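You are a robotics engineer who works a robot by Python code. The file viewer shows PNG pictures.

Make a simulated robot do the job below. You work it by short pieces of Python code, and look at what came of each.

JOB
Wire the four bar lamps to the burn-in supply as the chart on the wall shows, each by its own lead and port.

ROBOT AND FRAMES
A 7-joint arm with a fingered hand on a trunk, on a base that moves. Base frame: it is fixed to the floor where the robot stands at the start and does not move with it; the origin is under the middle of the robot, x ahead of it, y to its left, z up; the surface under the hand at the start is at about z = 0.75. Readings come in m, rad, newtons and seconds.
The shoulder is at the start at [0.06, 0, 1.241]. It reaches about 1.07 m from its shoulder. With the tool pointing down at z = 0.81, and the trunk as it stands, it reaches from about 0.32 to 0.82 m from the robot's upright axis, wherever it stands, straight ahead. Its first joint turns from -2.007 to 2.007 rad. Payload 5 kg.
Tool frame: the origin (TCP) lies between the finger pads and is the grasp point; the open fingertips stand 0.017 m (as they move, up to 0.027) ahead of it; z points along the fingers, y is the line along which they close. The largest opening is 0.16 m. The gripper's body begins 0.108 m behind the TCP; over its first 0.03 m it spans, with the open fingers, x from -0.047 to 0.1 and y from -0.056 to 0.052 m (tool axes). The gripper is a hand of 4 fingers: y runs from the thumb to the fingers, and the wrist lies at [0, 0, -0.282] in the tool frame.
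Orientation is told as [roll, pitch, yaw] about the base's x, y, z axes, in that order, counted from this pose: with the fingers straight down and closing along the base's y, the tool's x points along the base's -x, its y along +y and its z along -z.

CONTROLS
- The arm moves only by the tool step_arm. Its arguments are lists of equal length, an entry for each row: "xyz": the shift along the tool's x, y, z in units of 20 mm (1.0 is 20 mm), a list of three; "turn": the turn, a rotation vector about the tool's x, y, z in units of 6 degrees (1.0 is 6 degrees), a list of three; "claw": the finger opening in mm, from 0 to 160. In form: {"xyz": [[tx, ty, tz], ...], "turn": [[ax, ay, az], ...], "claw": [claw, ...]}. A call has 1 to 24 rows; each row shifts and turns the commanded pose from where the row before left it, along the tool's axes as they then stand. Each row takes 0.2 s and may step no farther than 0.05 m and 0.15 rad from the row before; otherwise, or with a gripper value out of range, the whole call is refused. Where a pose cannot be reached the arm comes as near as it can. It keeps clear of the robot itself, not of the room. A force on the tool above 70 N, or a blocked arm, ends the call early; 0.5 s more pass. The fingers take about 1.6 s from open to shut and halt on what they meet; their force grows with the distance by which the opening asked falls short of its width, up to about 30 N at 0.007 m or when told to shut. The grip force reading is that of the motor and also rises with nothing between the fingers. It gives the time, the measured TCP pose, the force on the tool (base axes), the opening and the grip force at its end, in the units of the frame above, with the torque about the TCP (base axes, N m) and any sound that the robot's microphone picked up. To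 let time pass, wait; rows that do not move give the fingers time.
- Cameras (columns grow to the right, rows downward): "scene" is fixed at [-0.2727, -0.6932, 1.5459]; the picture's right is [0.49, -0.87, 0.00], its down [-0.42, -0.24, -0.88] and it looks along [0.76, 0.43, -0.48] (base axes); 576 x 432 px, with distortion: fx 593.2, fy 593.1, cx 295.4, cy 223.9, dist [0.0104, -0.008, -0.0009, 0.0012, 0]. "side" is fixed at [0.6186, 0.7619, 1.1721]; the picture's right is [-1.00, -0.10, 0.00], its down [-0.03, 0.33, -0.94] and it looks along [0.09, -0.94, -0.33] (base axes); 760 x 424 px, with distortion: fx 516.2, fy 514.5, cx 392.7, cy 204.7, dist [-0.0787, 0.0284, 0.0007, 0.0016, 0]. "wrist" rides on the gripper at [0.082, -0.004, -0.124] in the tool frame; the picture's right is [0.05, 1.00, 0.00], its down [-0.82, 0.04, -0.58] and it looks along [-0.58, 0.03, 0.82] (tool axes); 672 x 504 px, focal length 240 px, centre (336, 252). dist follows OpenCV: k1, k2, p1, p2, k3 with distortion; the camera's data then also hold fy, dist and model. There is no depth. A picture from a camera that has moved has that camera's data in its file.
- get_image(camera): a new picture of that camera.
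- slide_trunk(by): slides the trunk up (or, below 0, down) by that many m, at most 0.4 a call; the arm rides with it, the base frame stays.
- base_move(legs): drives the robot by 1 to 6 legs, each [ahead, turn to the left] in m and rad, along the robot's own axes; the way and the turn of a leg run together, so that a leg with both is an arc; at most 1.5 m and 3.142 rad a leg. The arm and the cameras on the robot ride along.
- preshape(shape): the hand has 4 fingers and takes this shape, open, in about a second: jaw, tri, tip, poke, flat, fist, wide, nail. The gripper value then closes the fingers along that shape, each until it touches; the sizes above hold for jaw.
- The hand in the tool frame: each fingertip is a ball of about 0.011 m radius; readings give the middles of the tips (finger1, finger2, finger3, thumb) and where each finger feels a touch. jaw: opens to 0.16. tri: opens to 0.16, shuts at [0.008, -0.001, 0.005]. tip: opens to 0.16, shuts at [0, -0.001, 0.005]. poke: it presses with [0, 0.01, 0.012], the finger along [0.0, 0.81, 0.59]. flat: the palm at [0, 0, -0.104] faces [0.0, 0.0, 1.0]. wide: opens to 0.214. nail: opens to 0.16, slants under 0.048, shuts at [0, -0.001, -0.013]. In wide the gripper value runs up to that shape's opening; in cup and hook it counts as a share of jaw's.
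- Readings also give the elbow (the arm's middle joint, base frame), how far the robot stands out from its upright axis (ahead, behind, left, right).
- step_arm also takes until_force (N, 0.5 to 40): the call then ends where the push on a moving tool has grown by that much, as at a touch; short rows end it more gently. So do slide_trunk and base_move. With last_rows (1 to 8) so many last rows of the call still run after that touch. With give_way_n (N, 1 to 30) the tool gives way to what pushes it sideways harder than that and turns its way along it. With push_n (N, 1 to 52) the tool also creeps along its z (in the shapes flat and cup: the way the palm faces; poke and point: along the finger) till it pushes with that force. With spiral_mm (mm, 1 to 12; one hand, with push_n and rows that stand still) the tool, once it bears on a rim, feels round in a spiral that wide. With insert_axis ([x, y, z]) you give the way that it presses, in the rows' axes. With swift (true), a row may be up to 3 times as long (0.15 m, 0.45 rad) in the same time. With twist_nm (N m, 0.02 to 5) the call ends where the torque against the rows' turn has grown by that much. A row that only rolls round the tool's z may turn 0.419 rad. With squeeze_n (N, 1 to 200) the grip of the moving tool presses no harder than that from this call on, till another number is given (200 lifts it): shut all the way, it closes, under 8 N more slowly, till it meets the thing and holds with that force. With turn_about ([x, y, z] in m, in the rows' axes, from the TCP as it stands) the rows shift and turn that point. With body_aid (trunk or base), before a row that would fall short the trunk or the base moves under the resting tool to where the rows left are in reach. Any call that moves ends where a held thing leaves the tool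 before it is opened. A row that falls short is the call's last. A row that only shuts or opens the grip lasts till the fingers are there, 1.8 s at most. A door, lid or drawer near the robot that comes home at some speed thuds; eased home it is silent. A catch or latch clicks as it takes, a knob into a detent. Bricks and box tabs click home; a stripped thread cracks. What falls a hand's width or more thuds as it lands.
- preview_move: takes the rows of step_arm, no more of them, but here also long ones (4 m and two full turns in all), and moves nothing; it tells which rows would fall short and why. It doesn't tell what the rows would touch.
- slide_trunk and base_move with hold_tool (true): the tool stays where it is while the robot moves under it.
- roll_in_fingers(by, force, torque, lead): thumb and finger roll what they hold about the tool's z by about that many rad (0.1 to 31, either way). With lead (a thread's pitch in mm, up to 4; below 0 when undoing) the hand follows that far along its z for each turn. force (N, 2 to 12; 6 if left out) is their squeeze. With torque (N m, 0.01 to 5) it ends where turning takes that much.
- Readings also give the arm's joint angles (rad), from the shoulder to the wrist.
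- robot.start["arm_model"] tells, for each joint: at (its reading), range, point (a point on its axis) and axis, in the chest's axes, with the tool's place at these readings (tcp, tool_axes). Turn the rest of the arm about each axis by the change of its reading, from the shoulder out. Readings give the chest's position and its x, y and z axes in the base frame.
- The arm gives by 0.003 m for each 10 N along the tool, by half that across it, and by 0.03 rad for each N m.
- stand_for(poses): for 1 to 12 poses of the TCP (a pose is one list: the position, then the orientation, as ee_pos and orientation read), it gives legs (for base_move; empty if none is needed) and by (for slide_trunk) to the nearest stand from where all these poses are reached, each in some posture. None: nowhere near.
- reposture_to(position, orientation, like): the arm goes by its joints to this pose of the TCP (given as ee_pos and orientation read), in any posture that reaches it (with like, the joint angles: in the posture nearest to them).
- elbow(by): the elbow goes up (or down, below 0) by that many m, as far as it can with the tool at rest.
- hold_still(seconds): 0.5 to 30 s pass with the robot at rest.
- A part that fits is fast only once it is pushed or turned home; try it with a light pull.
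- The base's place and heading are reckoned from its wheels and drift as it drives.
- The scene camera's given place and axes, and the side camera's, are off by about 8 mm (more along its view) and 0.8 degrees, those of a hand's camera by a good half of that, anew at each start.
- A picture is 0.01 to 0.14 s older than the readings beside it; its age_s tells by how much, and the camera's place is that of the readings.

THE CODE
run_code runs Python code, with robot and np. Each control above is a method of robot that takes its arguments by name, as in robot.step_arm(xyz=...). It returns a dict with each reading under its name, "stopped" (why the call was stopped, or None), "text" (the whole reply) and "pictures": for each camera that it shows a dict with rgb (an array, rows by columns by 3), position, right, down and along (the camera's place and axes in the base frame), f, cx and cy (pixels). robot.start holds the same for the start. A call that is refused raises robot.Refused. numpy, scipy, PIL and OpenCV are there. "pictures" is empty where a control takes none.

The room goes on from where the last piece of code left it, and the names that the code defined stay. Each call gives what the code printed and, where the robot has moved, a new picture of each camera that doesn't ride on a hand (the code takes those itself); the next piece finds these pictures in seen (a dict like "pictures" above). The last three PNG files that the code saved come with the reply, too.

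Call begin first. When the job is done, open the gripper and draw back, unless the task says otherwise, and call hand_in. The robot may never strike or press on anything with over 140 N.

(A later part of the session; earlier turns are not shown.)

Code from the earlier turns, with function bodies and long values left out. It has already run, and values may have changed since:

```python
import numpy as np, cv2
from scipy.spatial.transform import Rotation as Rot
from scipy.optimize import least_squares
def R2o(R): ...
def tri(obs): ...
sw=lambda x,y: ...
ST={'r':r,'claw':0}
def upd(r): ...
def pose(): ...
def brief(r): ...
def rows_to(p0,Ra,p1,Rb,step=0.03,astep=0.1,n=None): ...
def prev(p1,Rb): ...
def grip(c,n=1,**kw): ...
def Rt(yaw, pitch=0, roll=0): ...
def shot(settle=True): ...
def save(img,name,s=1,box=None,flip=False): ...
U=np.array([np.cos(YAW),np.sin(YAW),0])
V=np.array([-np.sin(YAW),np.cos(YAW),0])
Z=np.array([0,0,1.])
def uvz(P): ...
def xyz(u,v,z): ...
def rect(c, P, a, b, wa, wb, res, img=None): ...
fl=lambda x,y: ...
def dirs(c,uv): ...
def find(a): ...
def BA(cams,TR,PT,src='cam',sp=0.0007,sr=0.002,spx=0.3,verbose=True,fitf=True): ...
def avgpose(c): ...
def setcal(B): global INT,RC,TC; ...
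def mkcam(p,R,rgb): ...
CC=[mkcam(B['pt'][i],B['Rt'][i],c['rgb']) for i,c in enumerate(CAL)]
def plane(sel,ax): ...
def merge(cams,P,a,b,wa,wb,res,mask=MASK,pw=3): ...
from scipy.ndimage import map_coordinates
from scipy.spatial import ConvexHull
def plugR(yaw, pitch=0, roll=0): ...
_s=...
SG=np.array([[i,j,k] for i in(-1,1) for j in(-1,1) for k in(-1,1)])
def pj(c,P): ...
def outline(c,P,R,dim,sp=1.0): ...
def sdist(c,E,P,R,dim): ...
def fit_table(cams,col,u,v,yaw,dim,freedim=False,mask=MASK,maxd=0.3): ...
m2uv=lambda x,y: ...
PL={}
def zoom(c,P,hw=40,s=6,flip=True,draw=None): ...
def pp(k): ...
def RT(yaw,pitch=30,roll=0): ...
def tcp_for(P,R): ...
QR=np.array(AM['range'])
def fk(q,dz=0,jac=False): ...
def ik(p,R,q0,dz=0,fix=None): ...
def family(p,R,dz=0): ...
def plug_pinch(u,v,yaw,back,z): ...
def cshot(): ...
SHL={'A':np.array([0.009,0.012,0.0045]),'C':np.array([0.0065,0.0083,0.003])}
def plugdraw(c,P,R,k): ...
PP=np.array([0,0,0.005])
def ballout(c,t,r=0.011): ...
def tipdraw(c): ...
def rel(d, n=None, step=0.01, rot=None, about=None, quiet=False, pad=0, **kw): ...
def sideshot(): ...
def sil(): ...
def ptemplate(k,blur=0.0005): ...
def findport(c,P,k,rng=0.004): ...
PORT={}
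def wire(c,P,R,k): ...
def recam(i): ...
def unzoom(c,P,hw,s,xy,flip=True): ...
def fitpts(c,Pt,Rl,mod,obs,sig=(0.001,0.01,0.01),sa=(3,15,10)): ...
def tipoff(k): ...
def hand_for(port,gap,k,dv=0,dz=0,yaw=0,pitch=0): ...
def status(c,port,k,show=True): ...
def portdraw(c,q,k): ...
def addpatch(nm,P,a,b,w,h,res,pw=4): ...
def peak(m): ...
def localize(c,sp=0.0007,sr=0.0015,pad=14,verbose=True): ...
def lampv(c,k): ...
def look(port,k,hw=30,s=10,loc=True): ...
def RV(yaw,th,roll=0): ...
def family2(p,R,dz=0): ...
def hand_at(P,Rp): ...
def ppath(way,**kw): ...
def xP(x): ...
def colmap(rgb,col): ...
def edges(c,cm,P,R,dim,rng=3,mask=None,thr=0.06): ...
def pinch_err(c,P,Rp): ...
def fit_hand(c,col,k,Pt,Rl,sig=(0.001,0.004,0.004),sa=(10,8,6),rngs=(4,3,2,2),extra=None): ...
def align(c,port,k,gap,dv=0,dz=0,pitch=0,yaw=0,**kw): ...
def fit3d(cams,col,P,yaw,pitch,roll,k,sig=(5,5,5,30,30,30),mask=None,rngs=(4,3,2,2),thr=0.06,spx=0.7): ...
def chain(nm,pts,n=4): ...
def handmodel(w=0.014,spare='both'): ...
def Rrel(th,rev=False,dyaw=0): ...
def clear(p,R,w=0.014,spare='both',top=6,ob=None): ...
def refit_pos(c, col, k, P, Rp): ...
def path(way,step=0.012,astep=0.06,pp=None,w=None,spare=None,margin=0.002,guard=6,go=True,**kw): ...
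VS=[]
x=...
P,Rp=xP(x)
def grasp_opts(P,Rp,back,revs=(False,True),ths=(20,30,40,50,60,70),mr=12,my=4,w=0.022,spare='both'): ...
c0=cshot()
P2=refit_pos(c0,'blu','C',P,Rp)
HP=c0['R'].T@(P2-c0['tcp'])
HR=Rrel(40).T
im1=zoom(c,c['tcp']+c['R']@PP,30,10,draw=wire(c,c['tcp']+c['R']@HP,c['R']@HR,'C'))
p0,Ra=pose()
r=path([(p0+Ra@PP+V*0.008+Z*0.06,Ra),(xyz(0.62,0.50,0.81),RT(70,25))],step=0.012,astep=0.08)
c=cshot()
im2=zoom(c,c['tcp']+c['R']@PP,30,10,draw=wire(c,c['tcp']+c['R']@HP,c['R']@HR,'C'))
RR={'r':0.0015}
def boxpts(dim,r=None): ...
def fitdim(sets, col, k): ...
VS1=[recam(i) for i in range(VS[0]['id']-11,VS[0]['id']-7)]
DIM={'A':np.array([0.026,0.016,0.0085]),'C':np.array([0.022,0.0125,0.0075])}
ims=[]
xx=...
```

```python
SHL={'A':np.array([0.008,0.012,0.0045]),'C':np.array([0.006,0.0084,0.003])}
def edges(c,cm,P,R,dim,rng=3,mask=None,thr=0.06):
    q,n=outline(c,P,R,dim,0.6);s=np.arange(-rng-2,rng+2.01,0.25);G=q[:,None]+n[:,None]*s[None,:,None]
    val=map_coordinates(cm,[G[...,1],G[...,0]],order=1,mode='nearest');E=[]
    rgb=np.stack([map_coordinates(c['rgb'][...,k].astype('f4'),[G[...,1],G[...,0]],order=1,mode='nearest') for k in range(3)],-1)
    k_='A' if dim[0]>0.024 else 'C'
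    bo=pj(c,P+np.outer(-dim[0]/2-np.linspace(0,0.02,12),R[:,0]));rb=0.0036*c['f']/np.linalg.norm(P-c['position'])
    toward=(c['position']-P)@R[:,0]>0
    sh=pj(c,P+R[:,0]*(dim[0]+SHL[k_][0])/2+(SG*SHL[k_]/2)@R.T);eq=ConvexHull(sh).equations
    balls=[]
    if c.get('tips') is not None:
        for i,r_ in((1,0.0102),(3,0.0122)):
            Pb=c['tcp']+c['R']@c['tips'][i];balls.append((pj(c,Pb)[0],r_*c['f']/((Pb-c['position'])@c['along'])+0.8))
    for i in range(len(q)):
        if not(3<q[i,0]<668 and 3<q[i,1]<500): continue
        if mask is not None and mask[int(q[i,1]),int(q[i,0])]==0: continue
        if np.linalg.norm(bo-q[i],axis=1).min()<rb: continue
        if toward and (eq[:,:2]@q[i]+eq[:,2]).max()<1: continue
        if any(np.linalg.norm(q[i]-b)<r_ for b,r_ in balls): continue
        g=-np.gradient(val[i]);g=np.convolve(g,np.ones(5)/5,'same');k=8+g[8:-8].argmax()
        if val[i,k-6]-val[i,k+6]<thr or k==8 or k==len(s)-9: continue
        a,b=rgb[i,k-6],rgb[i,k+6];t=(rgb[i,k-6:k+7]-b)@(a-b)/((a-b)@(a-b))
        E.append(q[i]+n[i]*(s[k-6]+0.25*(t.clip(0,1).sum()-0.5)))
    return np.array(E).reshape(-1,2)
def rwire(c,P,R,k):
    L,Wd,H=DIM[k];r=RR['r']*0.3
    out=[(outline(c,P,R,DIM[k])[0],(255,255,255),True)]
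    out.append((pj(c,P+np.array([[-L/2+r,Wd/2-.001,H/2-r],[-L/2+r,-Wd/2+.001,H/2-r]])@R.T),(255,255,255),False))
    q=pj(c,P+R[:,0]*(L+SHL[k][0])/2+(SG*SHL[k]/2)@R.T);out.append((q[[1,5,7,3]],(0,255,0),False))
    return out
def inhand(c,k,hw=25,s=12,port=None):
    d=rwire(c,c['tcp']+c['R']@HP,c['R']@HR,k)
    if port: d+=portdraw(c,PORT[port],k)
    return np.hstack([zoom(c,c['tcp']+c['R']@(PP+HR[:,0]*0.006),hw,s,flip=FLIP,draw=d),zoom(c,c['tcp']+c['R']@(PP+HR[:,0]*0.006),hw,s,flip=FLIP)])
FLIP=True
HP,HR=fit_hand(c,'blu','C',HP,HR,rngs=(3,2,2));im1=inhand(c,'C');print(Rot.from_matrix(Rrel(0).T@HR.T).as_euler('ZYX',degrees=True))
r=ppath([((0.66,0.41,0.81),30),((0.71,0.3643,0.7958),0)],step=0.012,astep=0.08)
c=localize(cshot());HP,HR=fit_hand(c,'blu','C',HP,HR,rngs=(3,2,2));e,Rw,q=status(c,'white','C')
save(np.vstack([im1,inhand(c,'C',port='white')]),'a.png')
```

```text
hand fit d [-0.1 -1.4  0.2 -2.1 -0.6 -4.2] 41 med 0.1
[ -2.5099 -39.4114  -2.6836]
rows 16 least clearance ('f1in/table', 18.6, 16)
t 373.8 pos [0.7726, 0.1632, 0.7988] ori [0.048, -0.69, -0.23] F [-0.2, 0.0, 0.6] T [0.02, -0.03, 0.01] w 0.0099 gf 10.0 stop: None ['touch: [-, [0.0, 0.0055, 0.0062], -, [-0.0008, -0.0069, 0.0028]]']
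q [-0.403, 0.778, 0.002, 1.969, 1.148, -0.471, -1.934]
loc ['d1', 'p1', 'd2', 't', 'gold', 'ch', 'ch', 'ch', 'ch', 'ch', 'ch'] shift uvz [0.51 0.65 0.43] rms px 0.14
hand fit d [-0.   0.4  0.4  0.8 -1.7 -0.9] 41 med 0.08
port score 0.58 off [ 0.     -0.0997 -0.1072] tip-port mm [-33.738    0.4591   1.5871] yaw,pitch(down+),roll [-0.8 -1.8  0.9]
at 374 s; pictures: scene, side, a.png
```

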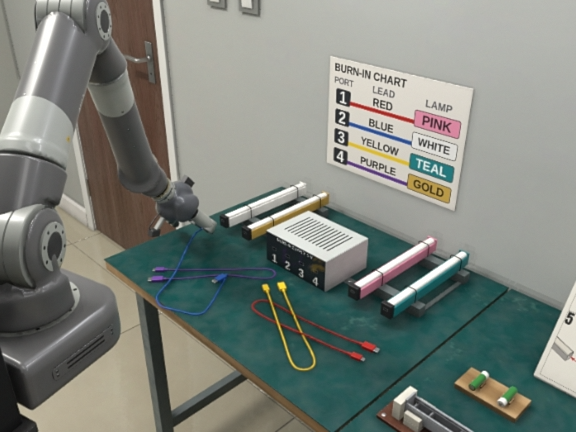

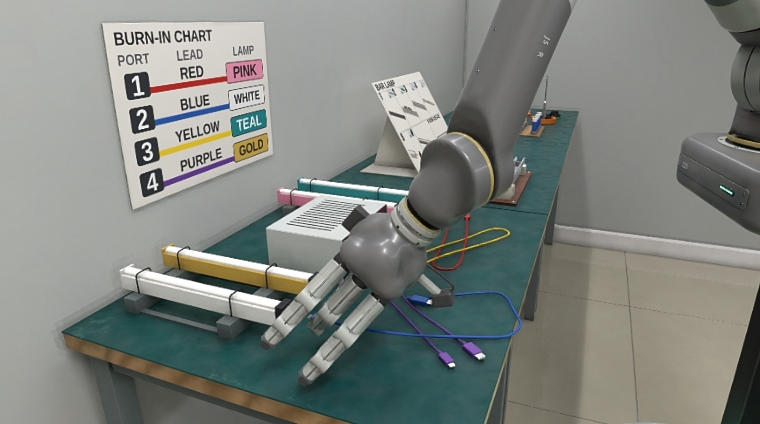

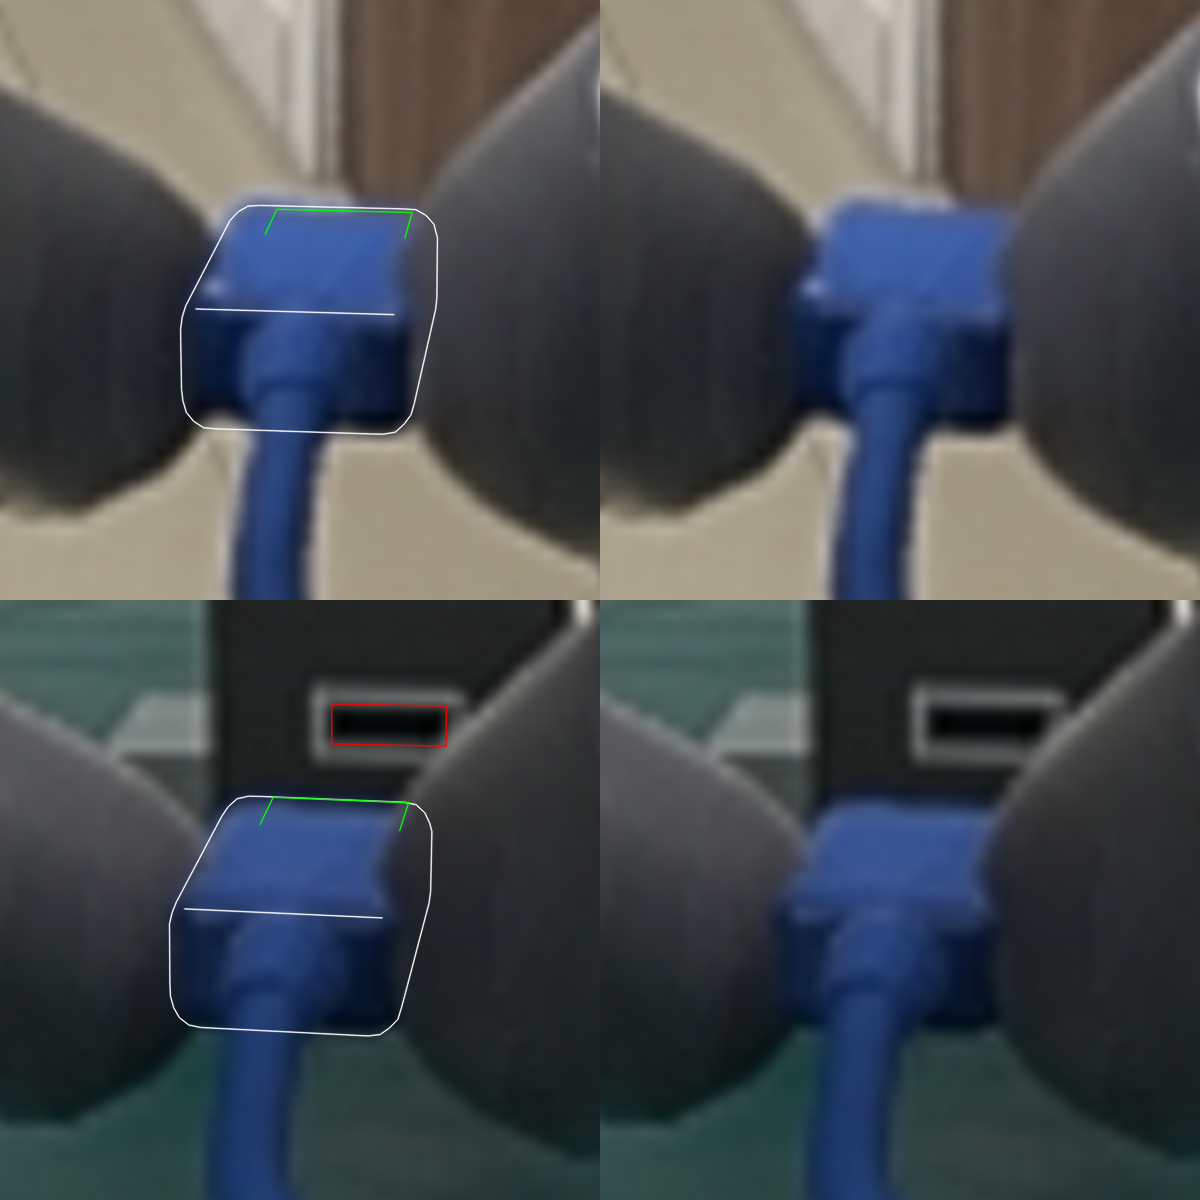

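```python
HR=HR@Rot.from_euler('y',0.9,degrees=True).as_matrix()
def status(c,port,k,show=True):
    q=PORT[port];tip=c['tcp']+c['R']@(HP+HR@tipoff(k));e=uvz(tip-q);Rw=plugR(-0.15).T@c['R']@HR
    if show: print('tip-port mm',(e*1000).round(2),'yaw,pitch(down+),roll',Rot.from_matrix(Rw).as_euler('ZYX',degrees=True).round(1))
    return e,Rw,q
def look(port,k):
    c=localize(cshot());e,Rw,q=status(c,port,k);t=ST['r']['text'].split('\n')
    mf=[l for l in t if l.startswith('mean force')];F=uvz(np.array(eval(mf[0].split(':')[1]))) if mf else None
    print('   F uvz',F.round(1),[l for l in t if l.startswith('touch')],ST['r']['grip_width'],ST['r']['gripper_force']);return c,e
r=align(c,'white','C',0.012,quiet=True,squeeze_n=16)
c,e=look('white','C');r=align(c,'white','C',0.003,quiet=True)
c,e=look('white','C');im1=inhand(c,'C',port='white')
r=rel(xyz(0.0,-e[1],-e[2]),n=1,quiet=True)
r=rel(xyz(0.007,0,0),n=7,until_force=8)
c,e=look('white','C')
save(np.vstack([im1,inhand(c,'C',port='white')]),'a.png')
```

```text
tip-port mm [-33.73   0.36   1.21] yaw,pitch(down+),roll [-0.8 -0.9  0.9]
loc ['d1', 'p1', 'gold', 'ch', 'ch', 'ch', 'ch', 'ch', 'ch'] shift uvz [-0.86 -0.79  1.36] rms px 0.18
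tip-port mm [-10.06  -0.96   0.71] yaw,pitch(down+),roll [ 0.2 -0.2  0.1]
   F uvz [-0.2 -0.  -0.2] ['touch: [-, [-0.0005, 0.0064, 0.0061], -, [0.0003, -0.0066, 0.0039]]'] 0.0095 15.5
tip-port mm [-10.06  -0.96   0.71] yaw,pitch(down+),roll [ 0.2 -0.2  0.1]
loc ['d1', 'p1', 'gold', 'ch', 'ch', 'ch', 'ch', 'ch', 'ch'] shift uvz [ 0.1  -0.36 -0.58] rms px 0.19
tip-port mm [-3.16 -0.28 -0.98] yaw,pitch(down+),roll [-0.2  0.2 -0.2]
   F uvz [-0.4 -0.4 -0.2] ['touch: [-, [0.0, 0.0067, 0.0056], -, [-0.0003, -0.0073, 0.0037]]'] 0.0095 16.1
t 379.4 pos [0.8061, 0.154, 0.8001] ori [0.03, -0.67, -0.205] F [-5.9, 0.6, 0.4] T [0.0, 0.0, 0.01] w 0.0096 gf 15.5 stop: None ['touch: [-, [-0.0008, 0.0058, 0.006], -, [-0.0003, -0.0068, 0.0045]]']
loc ['d1', 'p1', 'gold', 'ch', 'ch', 'ch', 'ch', 'ch', 'ch'] shift uvz [0.33 0.37 0.23] rms px 0.19
tip-port mm [0.71 0.88 0.96] yaw,pitch(down+),roll [-0.1  0.2 -0.1]
   F uvz [-5.5 -0.8 -0. ] ['touch: [-, [-0.0008, 0.0063, 0.0067], -, [-0.0007, -0.0072, 0.0036]]'] 0.0096 15.7
at 380 s; pictures: scene, side, a.png
```

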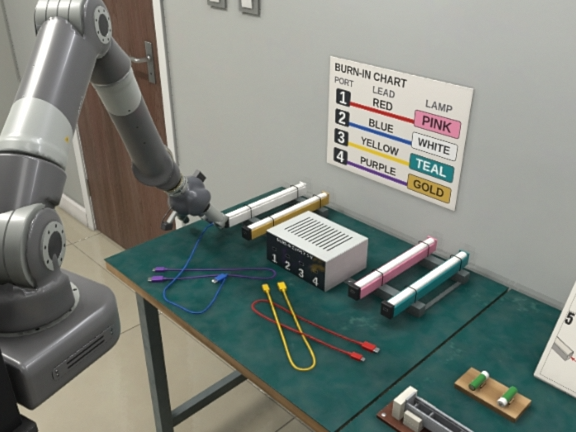

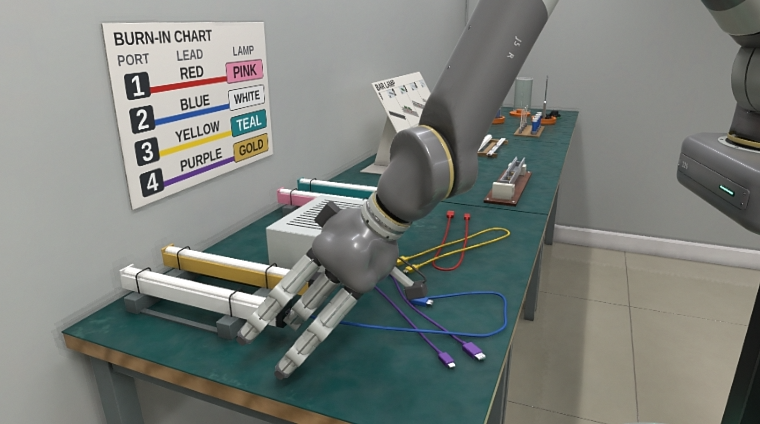

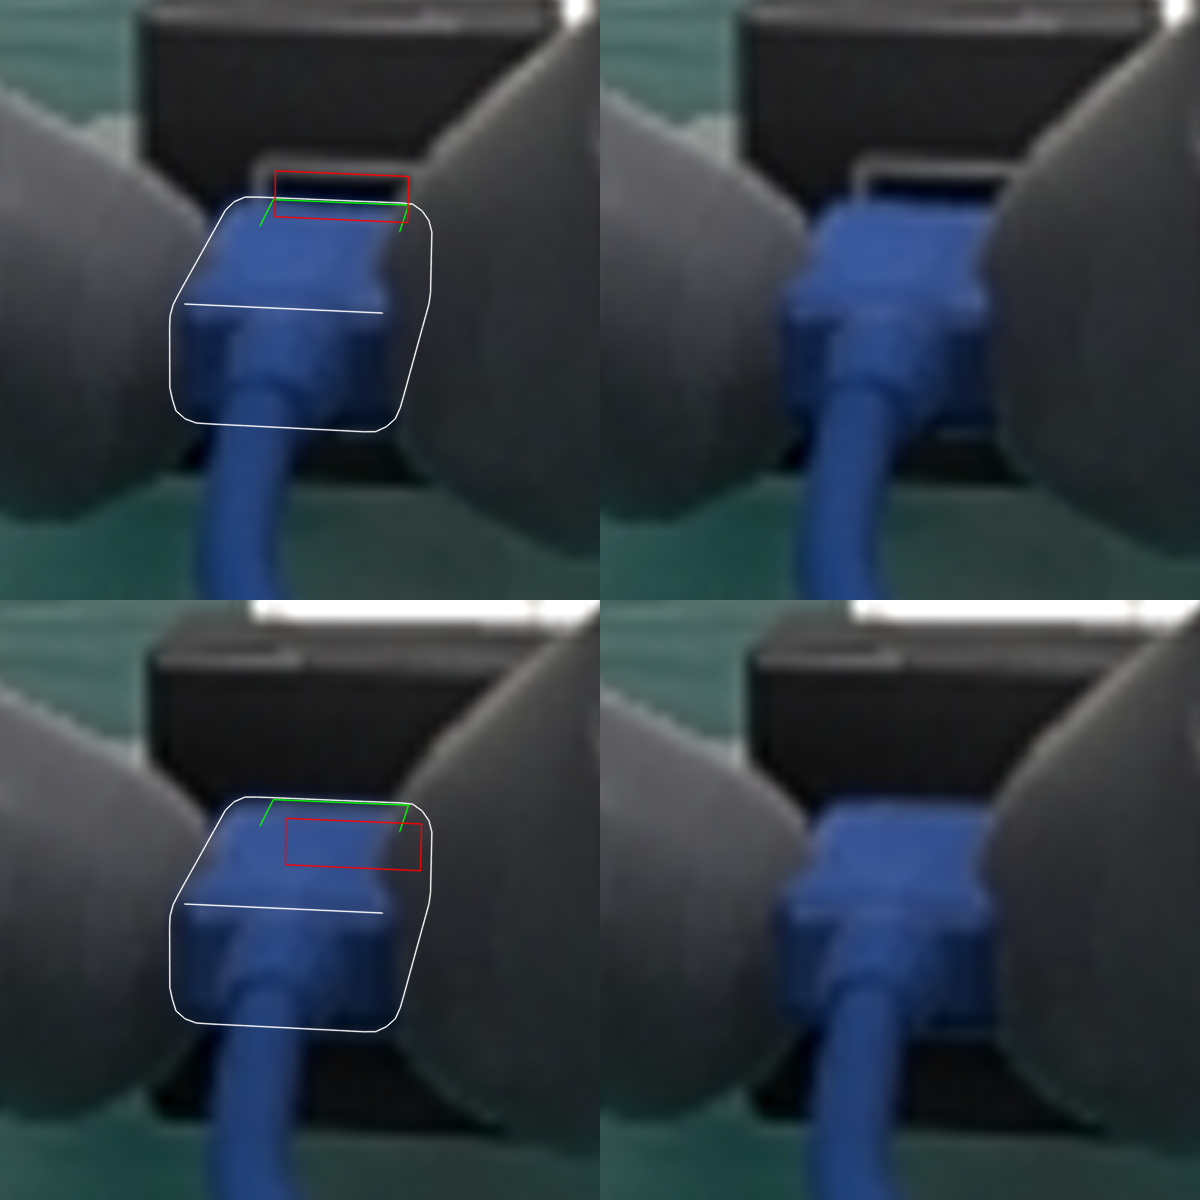

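```python
r=rel(xyz(-0.0012,-0.0008,-0.0008),n=2,quiet=True)
c,e=look('white','C')
r=rel(xyz(0.0,-e[1]*0.8,-e[2]*0.8),n=1,quiet=True)
c,e=look('white','C')
r=rel(xyz(0.003,0,0),n=4,until_force=9)
c,e=look('white','C')
save(inhand(c,'C',port='white'),'a.png')
```

```text
loc ['d1', 'p1', 'gold', 'ch', 'ch', 'ch', 'ch', 'ch', 'ch'] shift uvz [-0.23 -0.18 -0.55] rms px 0.18
tip-port mm [0.65 0.37 0.67] yaw,pitch(down+),roll [-0.   0.1 -0.1]
   F uvz [-3.9  0.7  0.1] ['touch: [-, [-0.0003, 0.0061, 0.0063], -, [0.0006, -0.0076, 0.0037]]'] 0.0097 15.9
loc ['d1', 'p1', 'gold', 'ch', 'ch', 'ch', 'ch', 'ch', 'ch'] shift uvz [ 0.02 -0.55  0.02] rms px 0.18
tip-port mm [ 0.77  0.41 -0.17] yaw,pitch(down+),roll [-0.   0.1 -0.1]
   F uvz [-4.7  0.2  0.5] ['touch: [-, [-0.0003, 0.0061, 0.0058], -, [-0.0005, -0.0071, 0.0029]]'] 0.0096 16.0
t 383.0 pos [0.8075, 0.1536, 0.8002] ori [0.03, -0.669, -0.206] F [-5.7, 1.2, 0.8] T [0.0, -0.01, 0.01] w 0.0097 gf 16.4 stop: None ['touch: [-, [0.0001, 0.006, 0.0071], -, [0.0005, -0.0068, 0.0026]]']
loc ['d1', 'p1', 'gold', 'ch', 'ch', 'ch', 'ch', 'ch', 'ch'] shift uvz [-0.62 -0.02 -0.12] rms px 0.2
tip-port mm [ 1.95  0.22 -0.77] yaw,pitch(down+),roll [-0.1  0.2 -0.1]
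   F uvz [-7.4 -0.6  1.1] ['touch: [-, [-0.0001, 0.0064, 0.0055], -, [-0.0006, -0.0063, 0.0033]]'] 0.0097 15.5
at 384 s; pictures: scene, side, a.png
```

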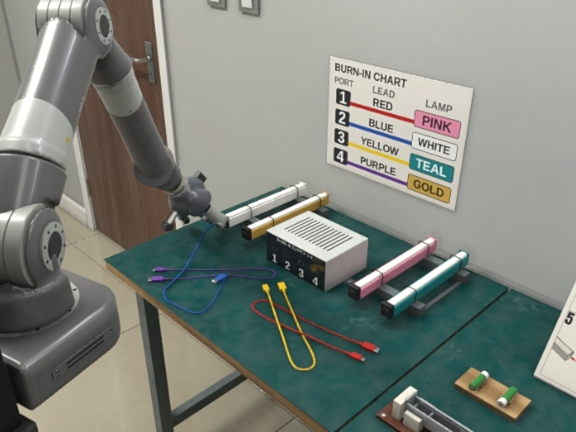

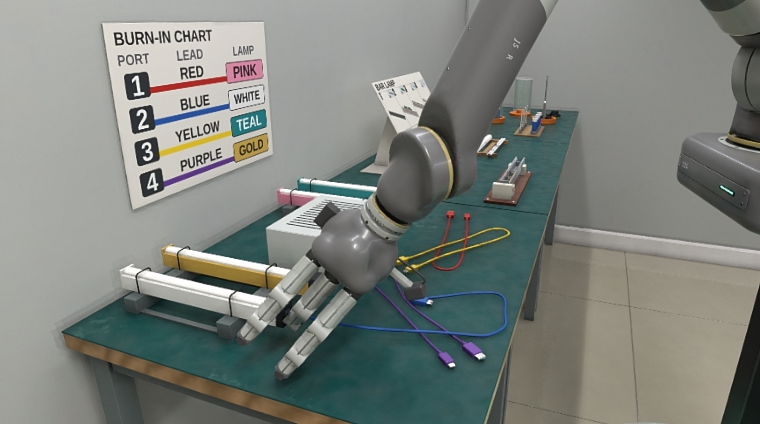

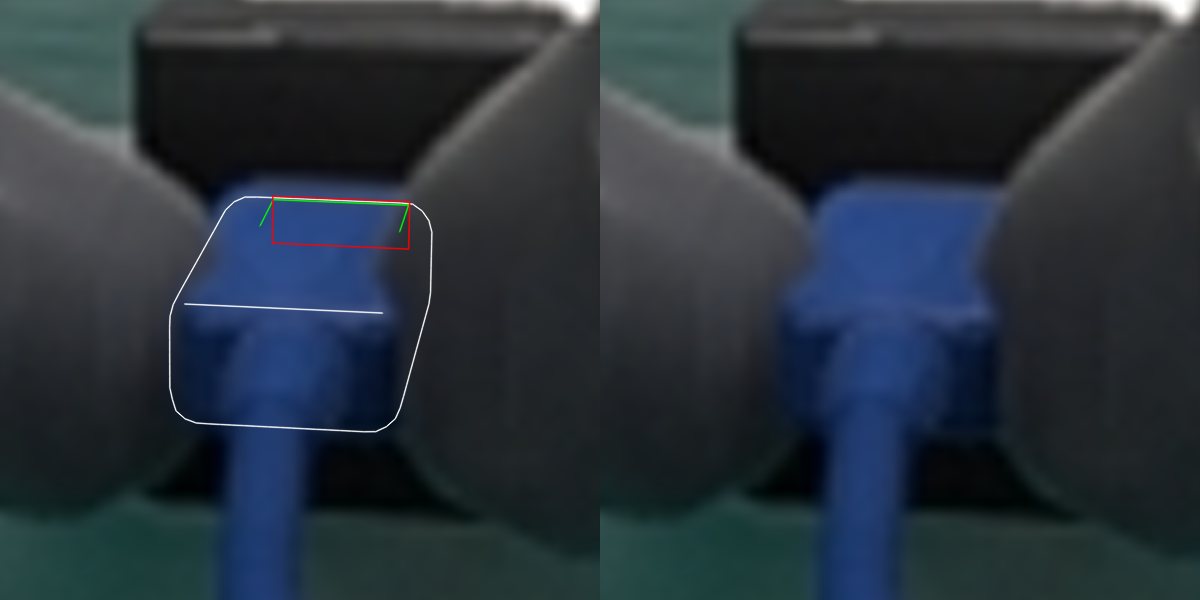

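```python
r=rel(xyz(0.0,0,0.0016),n=2,quiet=True,squeeze_n=24)
c,e=look('white','C');im1=inhand(c,'C',port='white')
r=rel(xyz(0.004,0,0.0004),n=5,until_force=7)
c,e=look('white','C')
save(np.vstack([im1,inhand(c,'C',port='white')]),'a.png')
```

```text
loc ['d1', 'p1', 'gold', 'ch', 'ch', 'ch', 'ch', 'ch', 'ch'] shift uvz [-0.03 -0.04  0.  ] rms px 0.19
tip-port mm [2.33 0.14 0.98] yaw,pitch(down+),roll [-0.   0.3 -0. ]
   F uvz [-7.3 -0.3  0.1] ['touch: [-, [0.0008, 0.006, 0.0054], -, [-0.0006, -0.0075, 0.0027]]'] 0.0094 24.2
t 386.2 pos [0.8114, 0.1514, 0.801] ori [0.03, -0.664, -0.208] F [-7.0, 2.1, -1.2] T [0.03, 0.05, 0.01] w 0.0094 gf 24.3 stop: None ['touch: [-, [0.0002, 0.0063, 0.0054], -, [-0.0011, -0.0071, 0.0034]]', 'heard: snap']
loc ['d1', 'gold', 'ch', 'ch', 'ch', 'ch', 'ch', 'ch'] shift uvz [0.22 0.17 0.13] rms px 0.06
tip-port mm [6.02 0.07 1.68] yaw,pitch(down+),roll [-0.1  0.5 -0.1]
   F uvz [-7.6  0.4 -1.2] ['touch: [-, [-0.0005, 0.0059, 0.0057], -, [-0.0001, -0.0067, 0.0031]]'] 0.0094 23.6
at 387 s; pictures: scene, side, a.png
```

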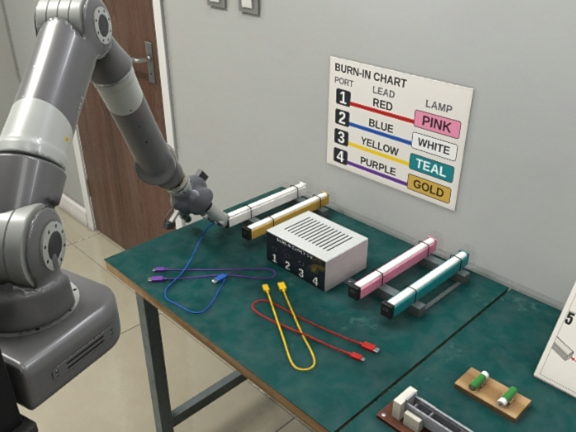

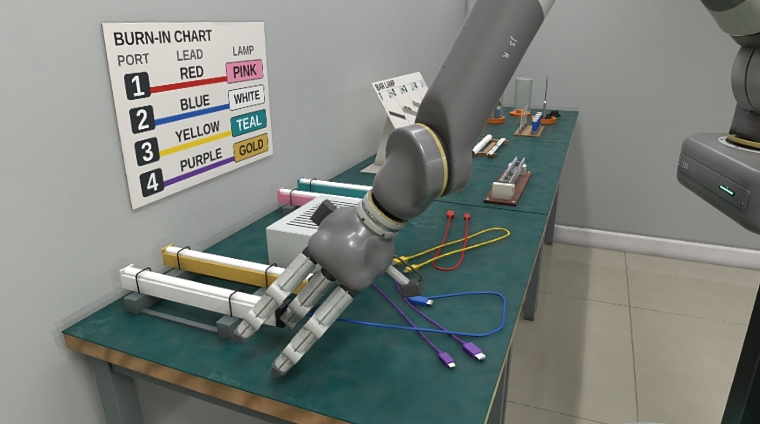

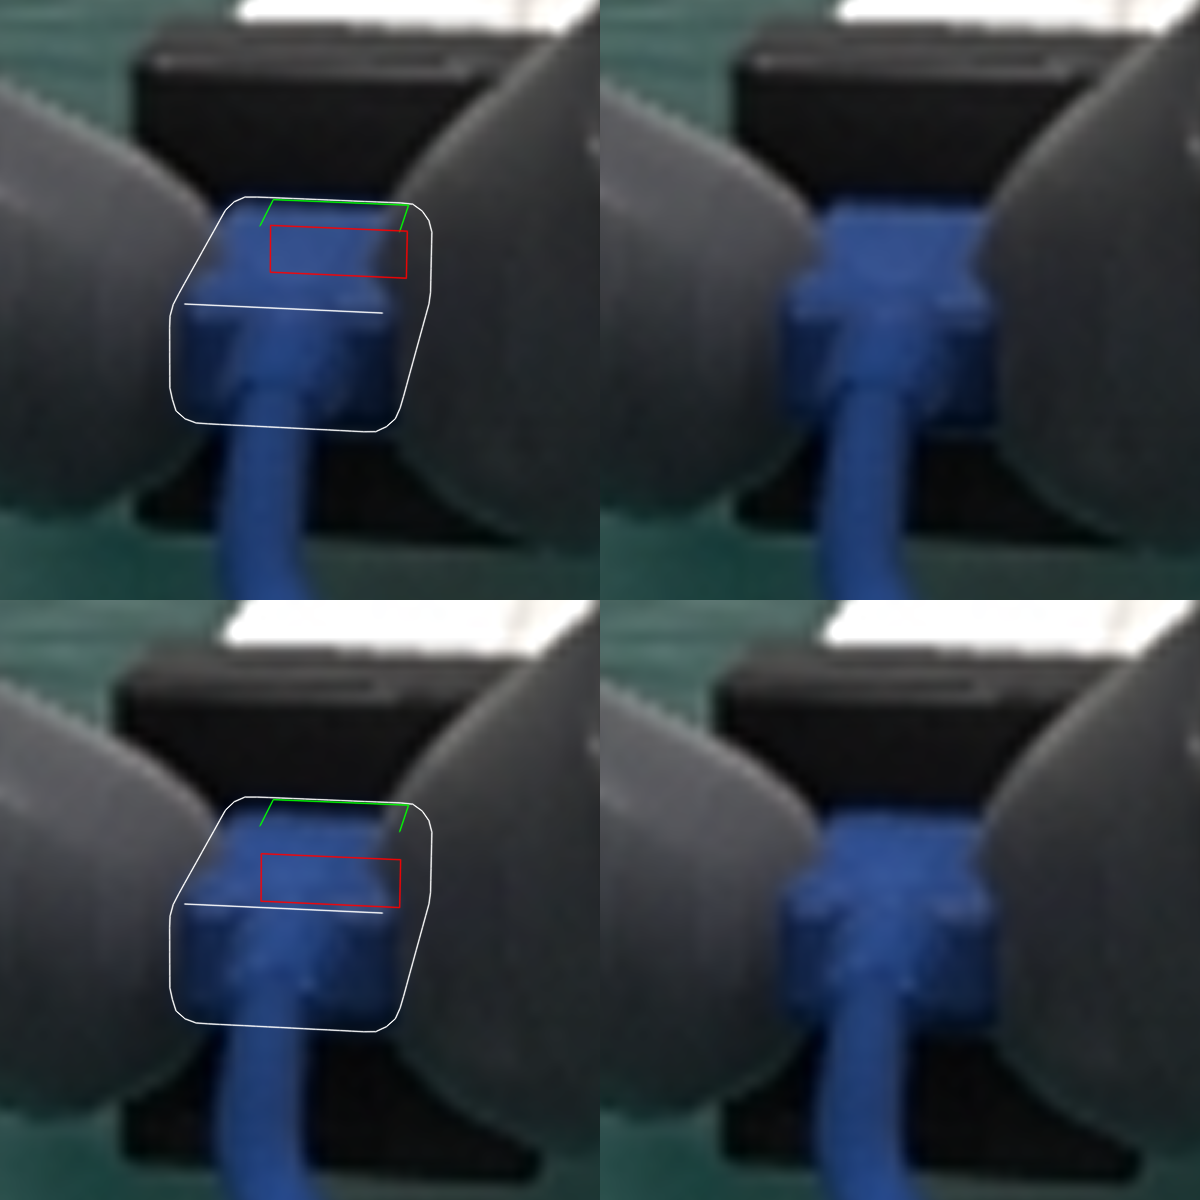

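```python
r=rel(xyz(0.0018,0,-0.0005),n=3,until_force=6);c,e=look('white','C')
r=rel(xyz(-0.0045,0,0),n=5,quiet=True);c,e=look('white','C')
```

```text
t 387.5 pos [0.8134, 0.1523, 0.7992] ori [0.03, -0.665, -0.205] F [-10.7, 3.2, -0.3] T [0.0, 0.05, -0.05] w 0.0094 gf 24.4 stop: None ['touch: [-, [-0.0004, 0.0065, 0.0048], -, [-0.0003, -0.0069, 0.0033]]']
loc ['d1', 'gold', 'ch', 'ch', 'ch', 'ch', 'ch', 'ch'] shift uvz [-0.52 -0.38  1.5 ] rms px 0.06
tip-port mm [6.75 0.01 0.74] yaw,pitch(down+),roll [-0.1  0.5 -0.1]
   F uvz [-10.9   0.4  -0.1] ['touch: [-, [-0.0001, 0.0051, 0.0045], -, [0.0005, -0.0066, 0.0037]]'] 0.0094 24.1
loc ['d1', 'gold', 'ch', 'ch', 'ch', 'ch', 'ch', 'ch'] shift uvz [-1.09 -0.6   0.81] rms px 0.07
tip-port mm [6.2  0.04 0.79] yaw,pitch(down+),roll [-0.1  0.2 -0.1]
   F uvz [-2.8  0.1 -0.7] ['touch: [-, [-0.0008, 0.0063, 0.0049], -, [0.0002, -0.0072, 0.0042]]'] 0.0093 23.7
at 390 s; pictures: scene, side
```

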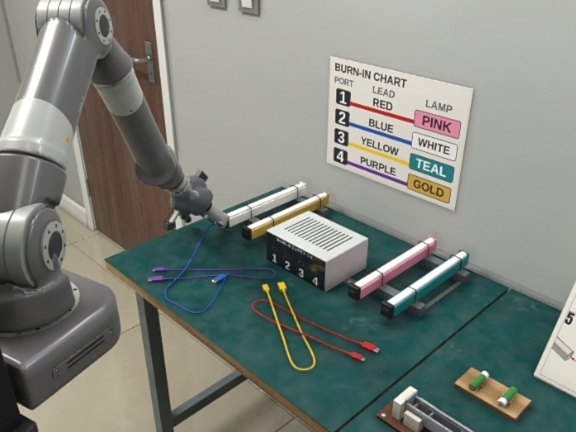

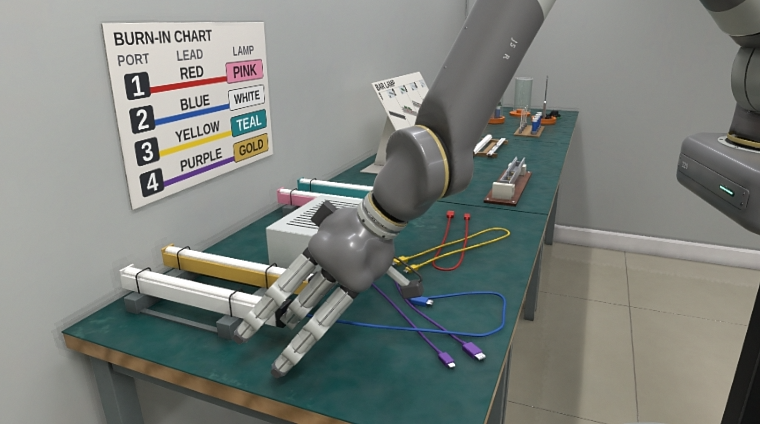

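```python
r=rel(xyz(-0.0025,0,0),n=4,quiet=True);c,e=look('white','C')
r=rel(xyz(0.002,0,0),n=2,quiet=True)
r=grip(24,n=2,squeeze_n=200);brief(r)
p0,Ra=pose();r=path([(p0+Ra@PP-U*0.012+Z*0.03,Ra)],step=0.008)
grip(70)
r=path([(xyz(0.79,0.364,0.855),RT(0,-10))],step=0.015,astep=0.1)
c=localize(cshot());save(zoom(c,PORT['white']-U*0.01,40,10),'a.png');save(c['rgb'],'w.png',2,flip=True)
```

```text
loc ['d1', 'gold', 'ch', 'ch', 'ch', 'ch', 'ch', 'ch'] shift uvz [-0.61  0.18  0.12] rms px 0.07
tip-port mm [ 5.8  -0.21  1.08] yaw,pitch(down+),roll [-0.1  0.2 -0.1]
   F uvz [ 1.2  2.  -1.8] ['touch: [-, [0.0, 0.0064, 0.0062], -, [0.0001, -0.0067, 0.0035]]'] 0.009 24.1
t 393.4 pos [0.8109, 0.1511, 0.8011] ori [0.028, -0.671, -0.205] F [-0.2, -0.3, 0.5] T [0.01, 0.0, 0.01] w 0.0245 gf 0.0 stop: None ['mean force: [-0.43, 0.76, -0.49]']
rows 5 least clearance ('thumb/white', 7.4, 1)
t 395.1 pos [0.8002, 0.1546, 0.8309] ori [0.029, -0.671, -0.205] F [0.1, -0.2, 0.2] T [0.01, 0.05, -0.02] w 0.0245 gf 0.0 stop: None []
q [-0.471, 0.742, -0.127, 1.904, 1.328, -0.307, -2.211]
rows 9 least clearance ('thumb/gold', 27.3, 2)
t 400.2 pos [0.8598, 0.1368, 0.861] ori [0.001, 0.179, -0.274] F [0.0, -0.1, 0.1] T [-0.03, -0.03, 0.02] w 0.0694 gf 0.1 stop: None []
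q [0.021, 1.768, 2.447, 0.574, 1.859, -2.573, -3.014]
loc: none
at 401 s; pictures: scene, side, a.png, w.png
```

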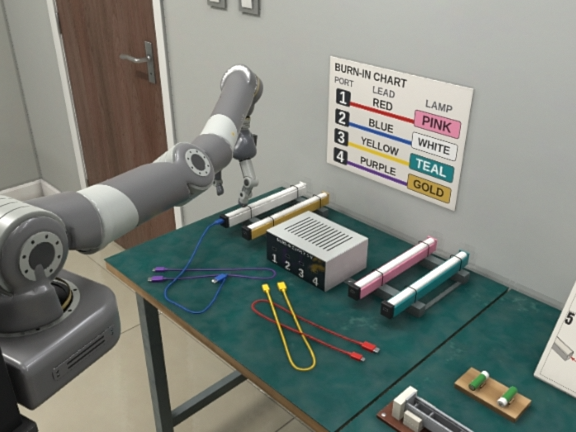

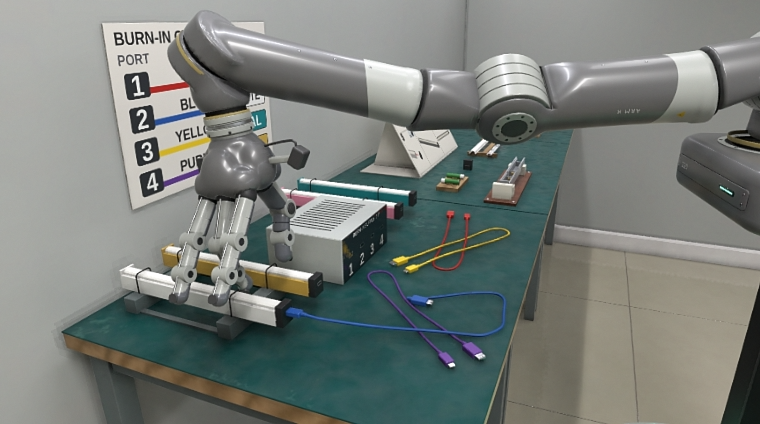

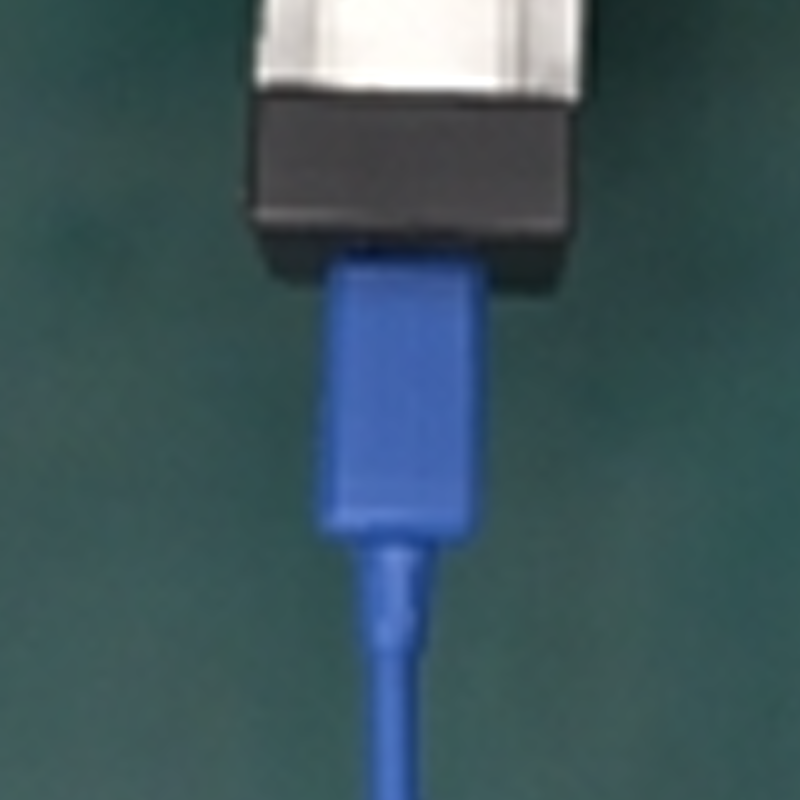

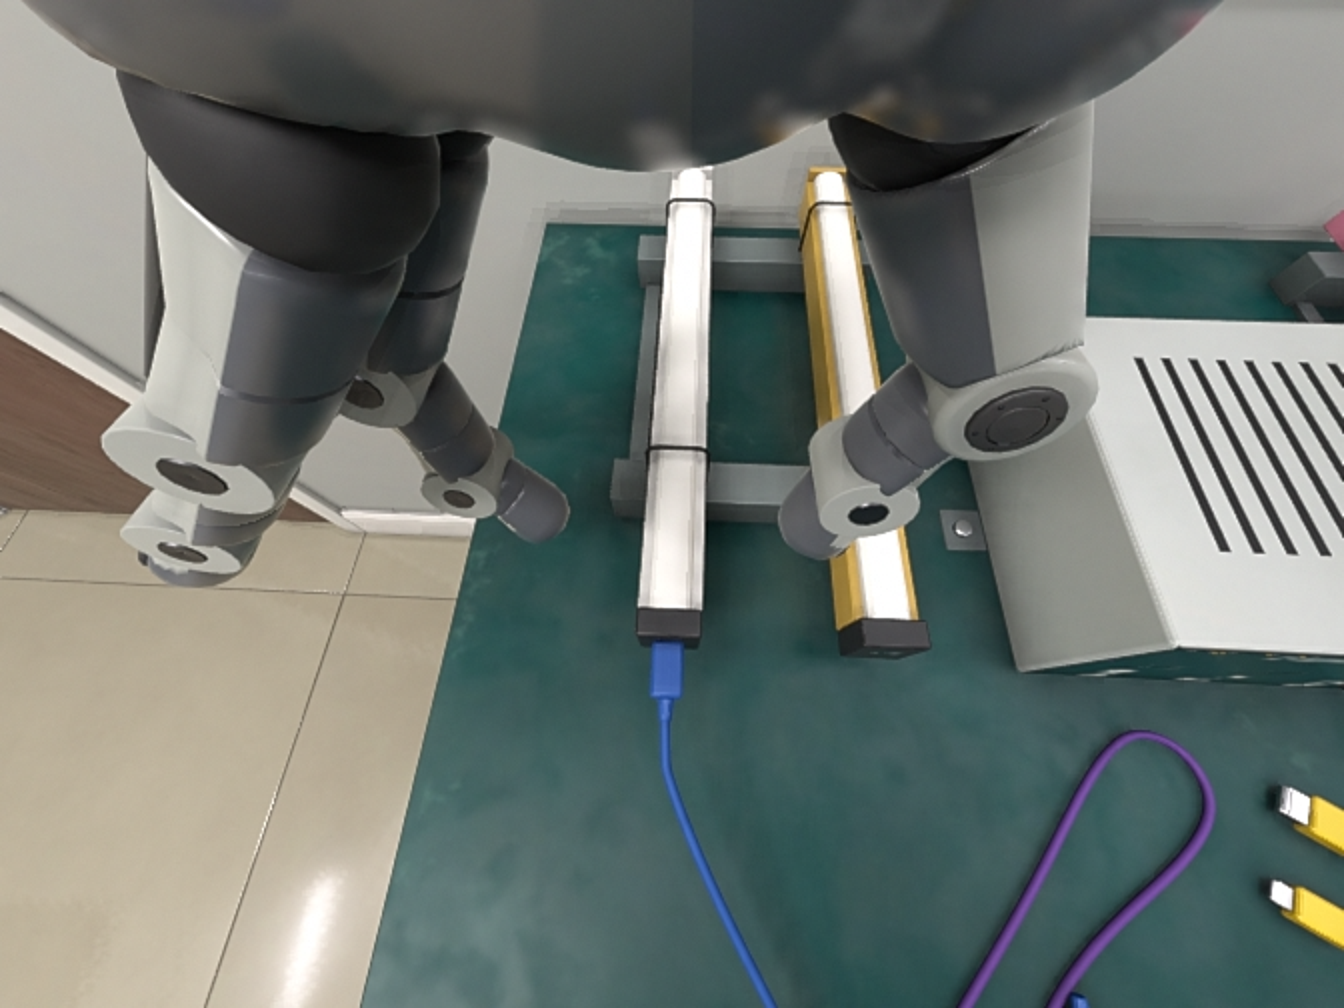

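```python
r=rel([0,0,0.05],n=3)
def best_q(p1,R,pref=None,q3s=(0,),verbose=False):
    out=[]
    for q3 in q3s:
        for j5 in (-2.5,-1.2,0,1.2,2.5):
            for j6 in (-1,1):
                q=ik(p1,R,[-np.arctan2(p1[1],p1[0]-0.09),0.8,q3,1.9,j5,j6,0],fix=2)
                if q is None: continue
                q=(q+np.pi)%(2*np.pi)-np.pi
                if q[3]>0 and q[1]>-0.3 and ((q>QR[:,0])&(q<QR[:,1])).all() and not any(np.abs(q-o).max()<0.1 for o in out): out.append(q)
    if verbose:
        for q in out: print('   ',q.round(2))
    return out
def repost(P,R,q):
    p1=P-R@PP;r=upd(robot.reposture_to(position=p1.tolist(),orientation=R2o(R).tolist(),like=list(map(float,q))));brief(r);print('q',r['joint angles']);return r
P1=xyz(0.74,0.33,0.97);R=RT(0,-5);qs=best_q(P1-R@PP,R,verbose=True)
q=[q for q in qs if q[5]>0][0];r=repost(P1,R,q)
def simq(poses,q=None):
    q=np.array(ST['r']['joint angles'] if q is None else q,float);m=(9,0)
    for p_,R_ in poses:
        q2=ik(p_,R_,q)
        if q2 is None: return q,(-1,'unreachable')
        q=q2;mm=np.minimum(q-QR[:,0],QR[:,1]-q)
        if mm.min()<m[0]: m=(round(float(mm.min()),2),int(mm.argmin())+1)
    return q,m
def path(way,step=0.012,astep=0.06,pp=None,w=None,spare=None,margin=0.002,guard=6,go=True,jm=0.05,shape=None,**kw):
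    pp=PP if pp is None else pp
    w=ST['r']['grip_width'] if w is None else w
    if spare is None: spare='both' if ST['r']['gripper_force']>1 else 'open'
    p0,Ra=pose();P0=p0+Ra@pp;X=[];T=[];pc,Rc=p0,Ra;worst=('',99,0);c0=clear(p0,Ra,w,spare,1)[0][1];PS=[]
    for P1,Rb in way:
        rv=Rot.from_matrix(Ra.T@Rb).as_rotvec();n=max(1,int(np.ceil(max(np.linalg.norm(P1-P0)/step,np.linalg.norm(rv)/astep))))
        for i in range(1,n+1):
            Ri=Ra@Rot.from_rotvec(rv*i/n).as_matrix();pi=P0+(P1-P0)*i/n-Ri@pp
            a,b=rows_to(pc,Rc,pi,Ri,n=1);X+=a;T+=b;pc,Rc=pi,Ri;PS.append((pi,Ri))
            k,v=clear(pi,Ri,w,spare,1)[0]
            if v<worst[1]: worst=(k,v,len(X))
        P0,Ra=P1,Rb
    qe,m=simq(PS)
    print('rows',len(X),'least clearance',worst,'joint margin',m,'q end',qe.round(1))
    if not go: return
    if worst[1]<min(margin*1000,c0-0.5): raise RuntimeError('path too close: %s'%(worst,))
    if m[0]<jm: raise RuntimeError('joint limit')
    if guard: kw['until_force']=guard
    for i in range(0,len(X),24):
        r=upd(robot.step_arm(xyz=X[i:i+24],turn=T[i:i+24],claw=[ST['claw']]*len(X[i:i+24]),**kw))
        if r['stopped']: brief(r);raise RuntimeError('stopped')
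    brief(r);print('   q',r['joint angles']);return r
def survey(vs=(0.30,0.0),u=0.70,z=0.97):
    global SV
    SV=[]
    for v in vs: path([(xyz(u,v,z),RT(0,-8))],step=0.035,astep=0.12,guard=0);SV.append(localize(cshot(),verbose=False))
    return topmap(SV)
def topmap(cams):
    im=merge(cams,xyz(0.61,0.10,0.756),-V,-U,0.84,0.42,0.0005,pw=10).copy()
    for v in np.arange(-0.3,0.51,0.1): x_=int(840+(0.10-v)/0.0005);cv2.line(im,(x_,0),(x_,14),(255,255,0),1);cv2.putText(im,'%.1f'%v,(x_-12,28),0,0.45,(255,255,0),1)
    for u in np.arange(0.4,0.81,0.1): y_=int(420+(0.61-u)/0.0005);cv2.line(im,(0,y_),(14,y_),(255,255,0),1);cv2.putText(im,'%.1f'%u,(16,y_+5),0,0.45,(255,255,0),1)
    save(im,'map.png');return im
m2uv=lambda x,y:(0.61+(420-y)*0.0005,0.10+(840-x)*0.0005)
grip(160);im=survey()
```

```text
t 401.8 pos [0.8569, 0.1365, 0.9107] ori [0.001, 0.173, -0.274] F [-0.4, 0.0, 0.4] T [0.04, -0.01, 0.01] w 0.0694 gf 0.0 stop: None []
    [-0.16  0.79  0.    1.12 -2.65 -1.55  2.45]
    [-0.16  0.79  0.    1.12 -0.42  1.55 -1.6 ]
t 410.4 pos [0.8019, 0.1185, 0.9754] ori [0.003, 0.089, -0.277] F [1.0, 0.4, -0.6] T [0.01, -0.03, -0.04] w 0.07 gf 0.1 stop: None []
q [-0.154, 0.792, 0.019, 1.127, -0.429, 1.548, -1.59]
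rows 2 least clearance ('', 99, 0) joint margin (1.01, 2) q end [-0.1  0.7  0.   1.3 -0.4  1.5 -1.6]
t 412.4 pos [0.7523, 0.0988, 0.9734] ori [-0.003, 0.133, -0.266] F [0.3, 0.0, 0.2] T [0.02, 0.02, 0.0] w 0.1596 gf 0.1 stop: None []
   q [-0.124, 0.693, 0.028, 1.332, -0.391, 1.471, -1.599]
rows 9 least clearance ('', 99, 0) joint margin (0.88, 2) q end [ 0.3  0.6 -0.1  1.5 -0.4  1.4 -2. ]
t 415.1 pos [0.6782, -0.1853, 0.9766] ori [0.007, 0.142, -0.274] F [0.0, 0.0, -0.2] T [-0.02, 0.0, -0.02] w 0.1596 gf 0.0 stop: None []
   q [0.312, 0.569, -0.035, 1.538, -0.379, 1.391, -2.047]
at 416 s; pictures: scene, side, map.png
```

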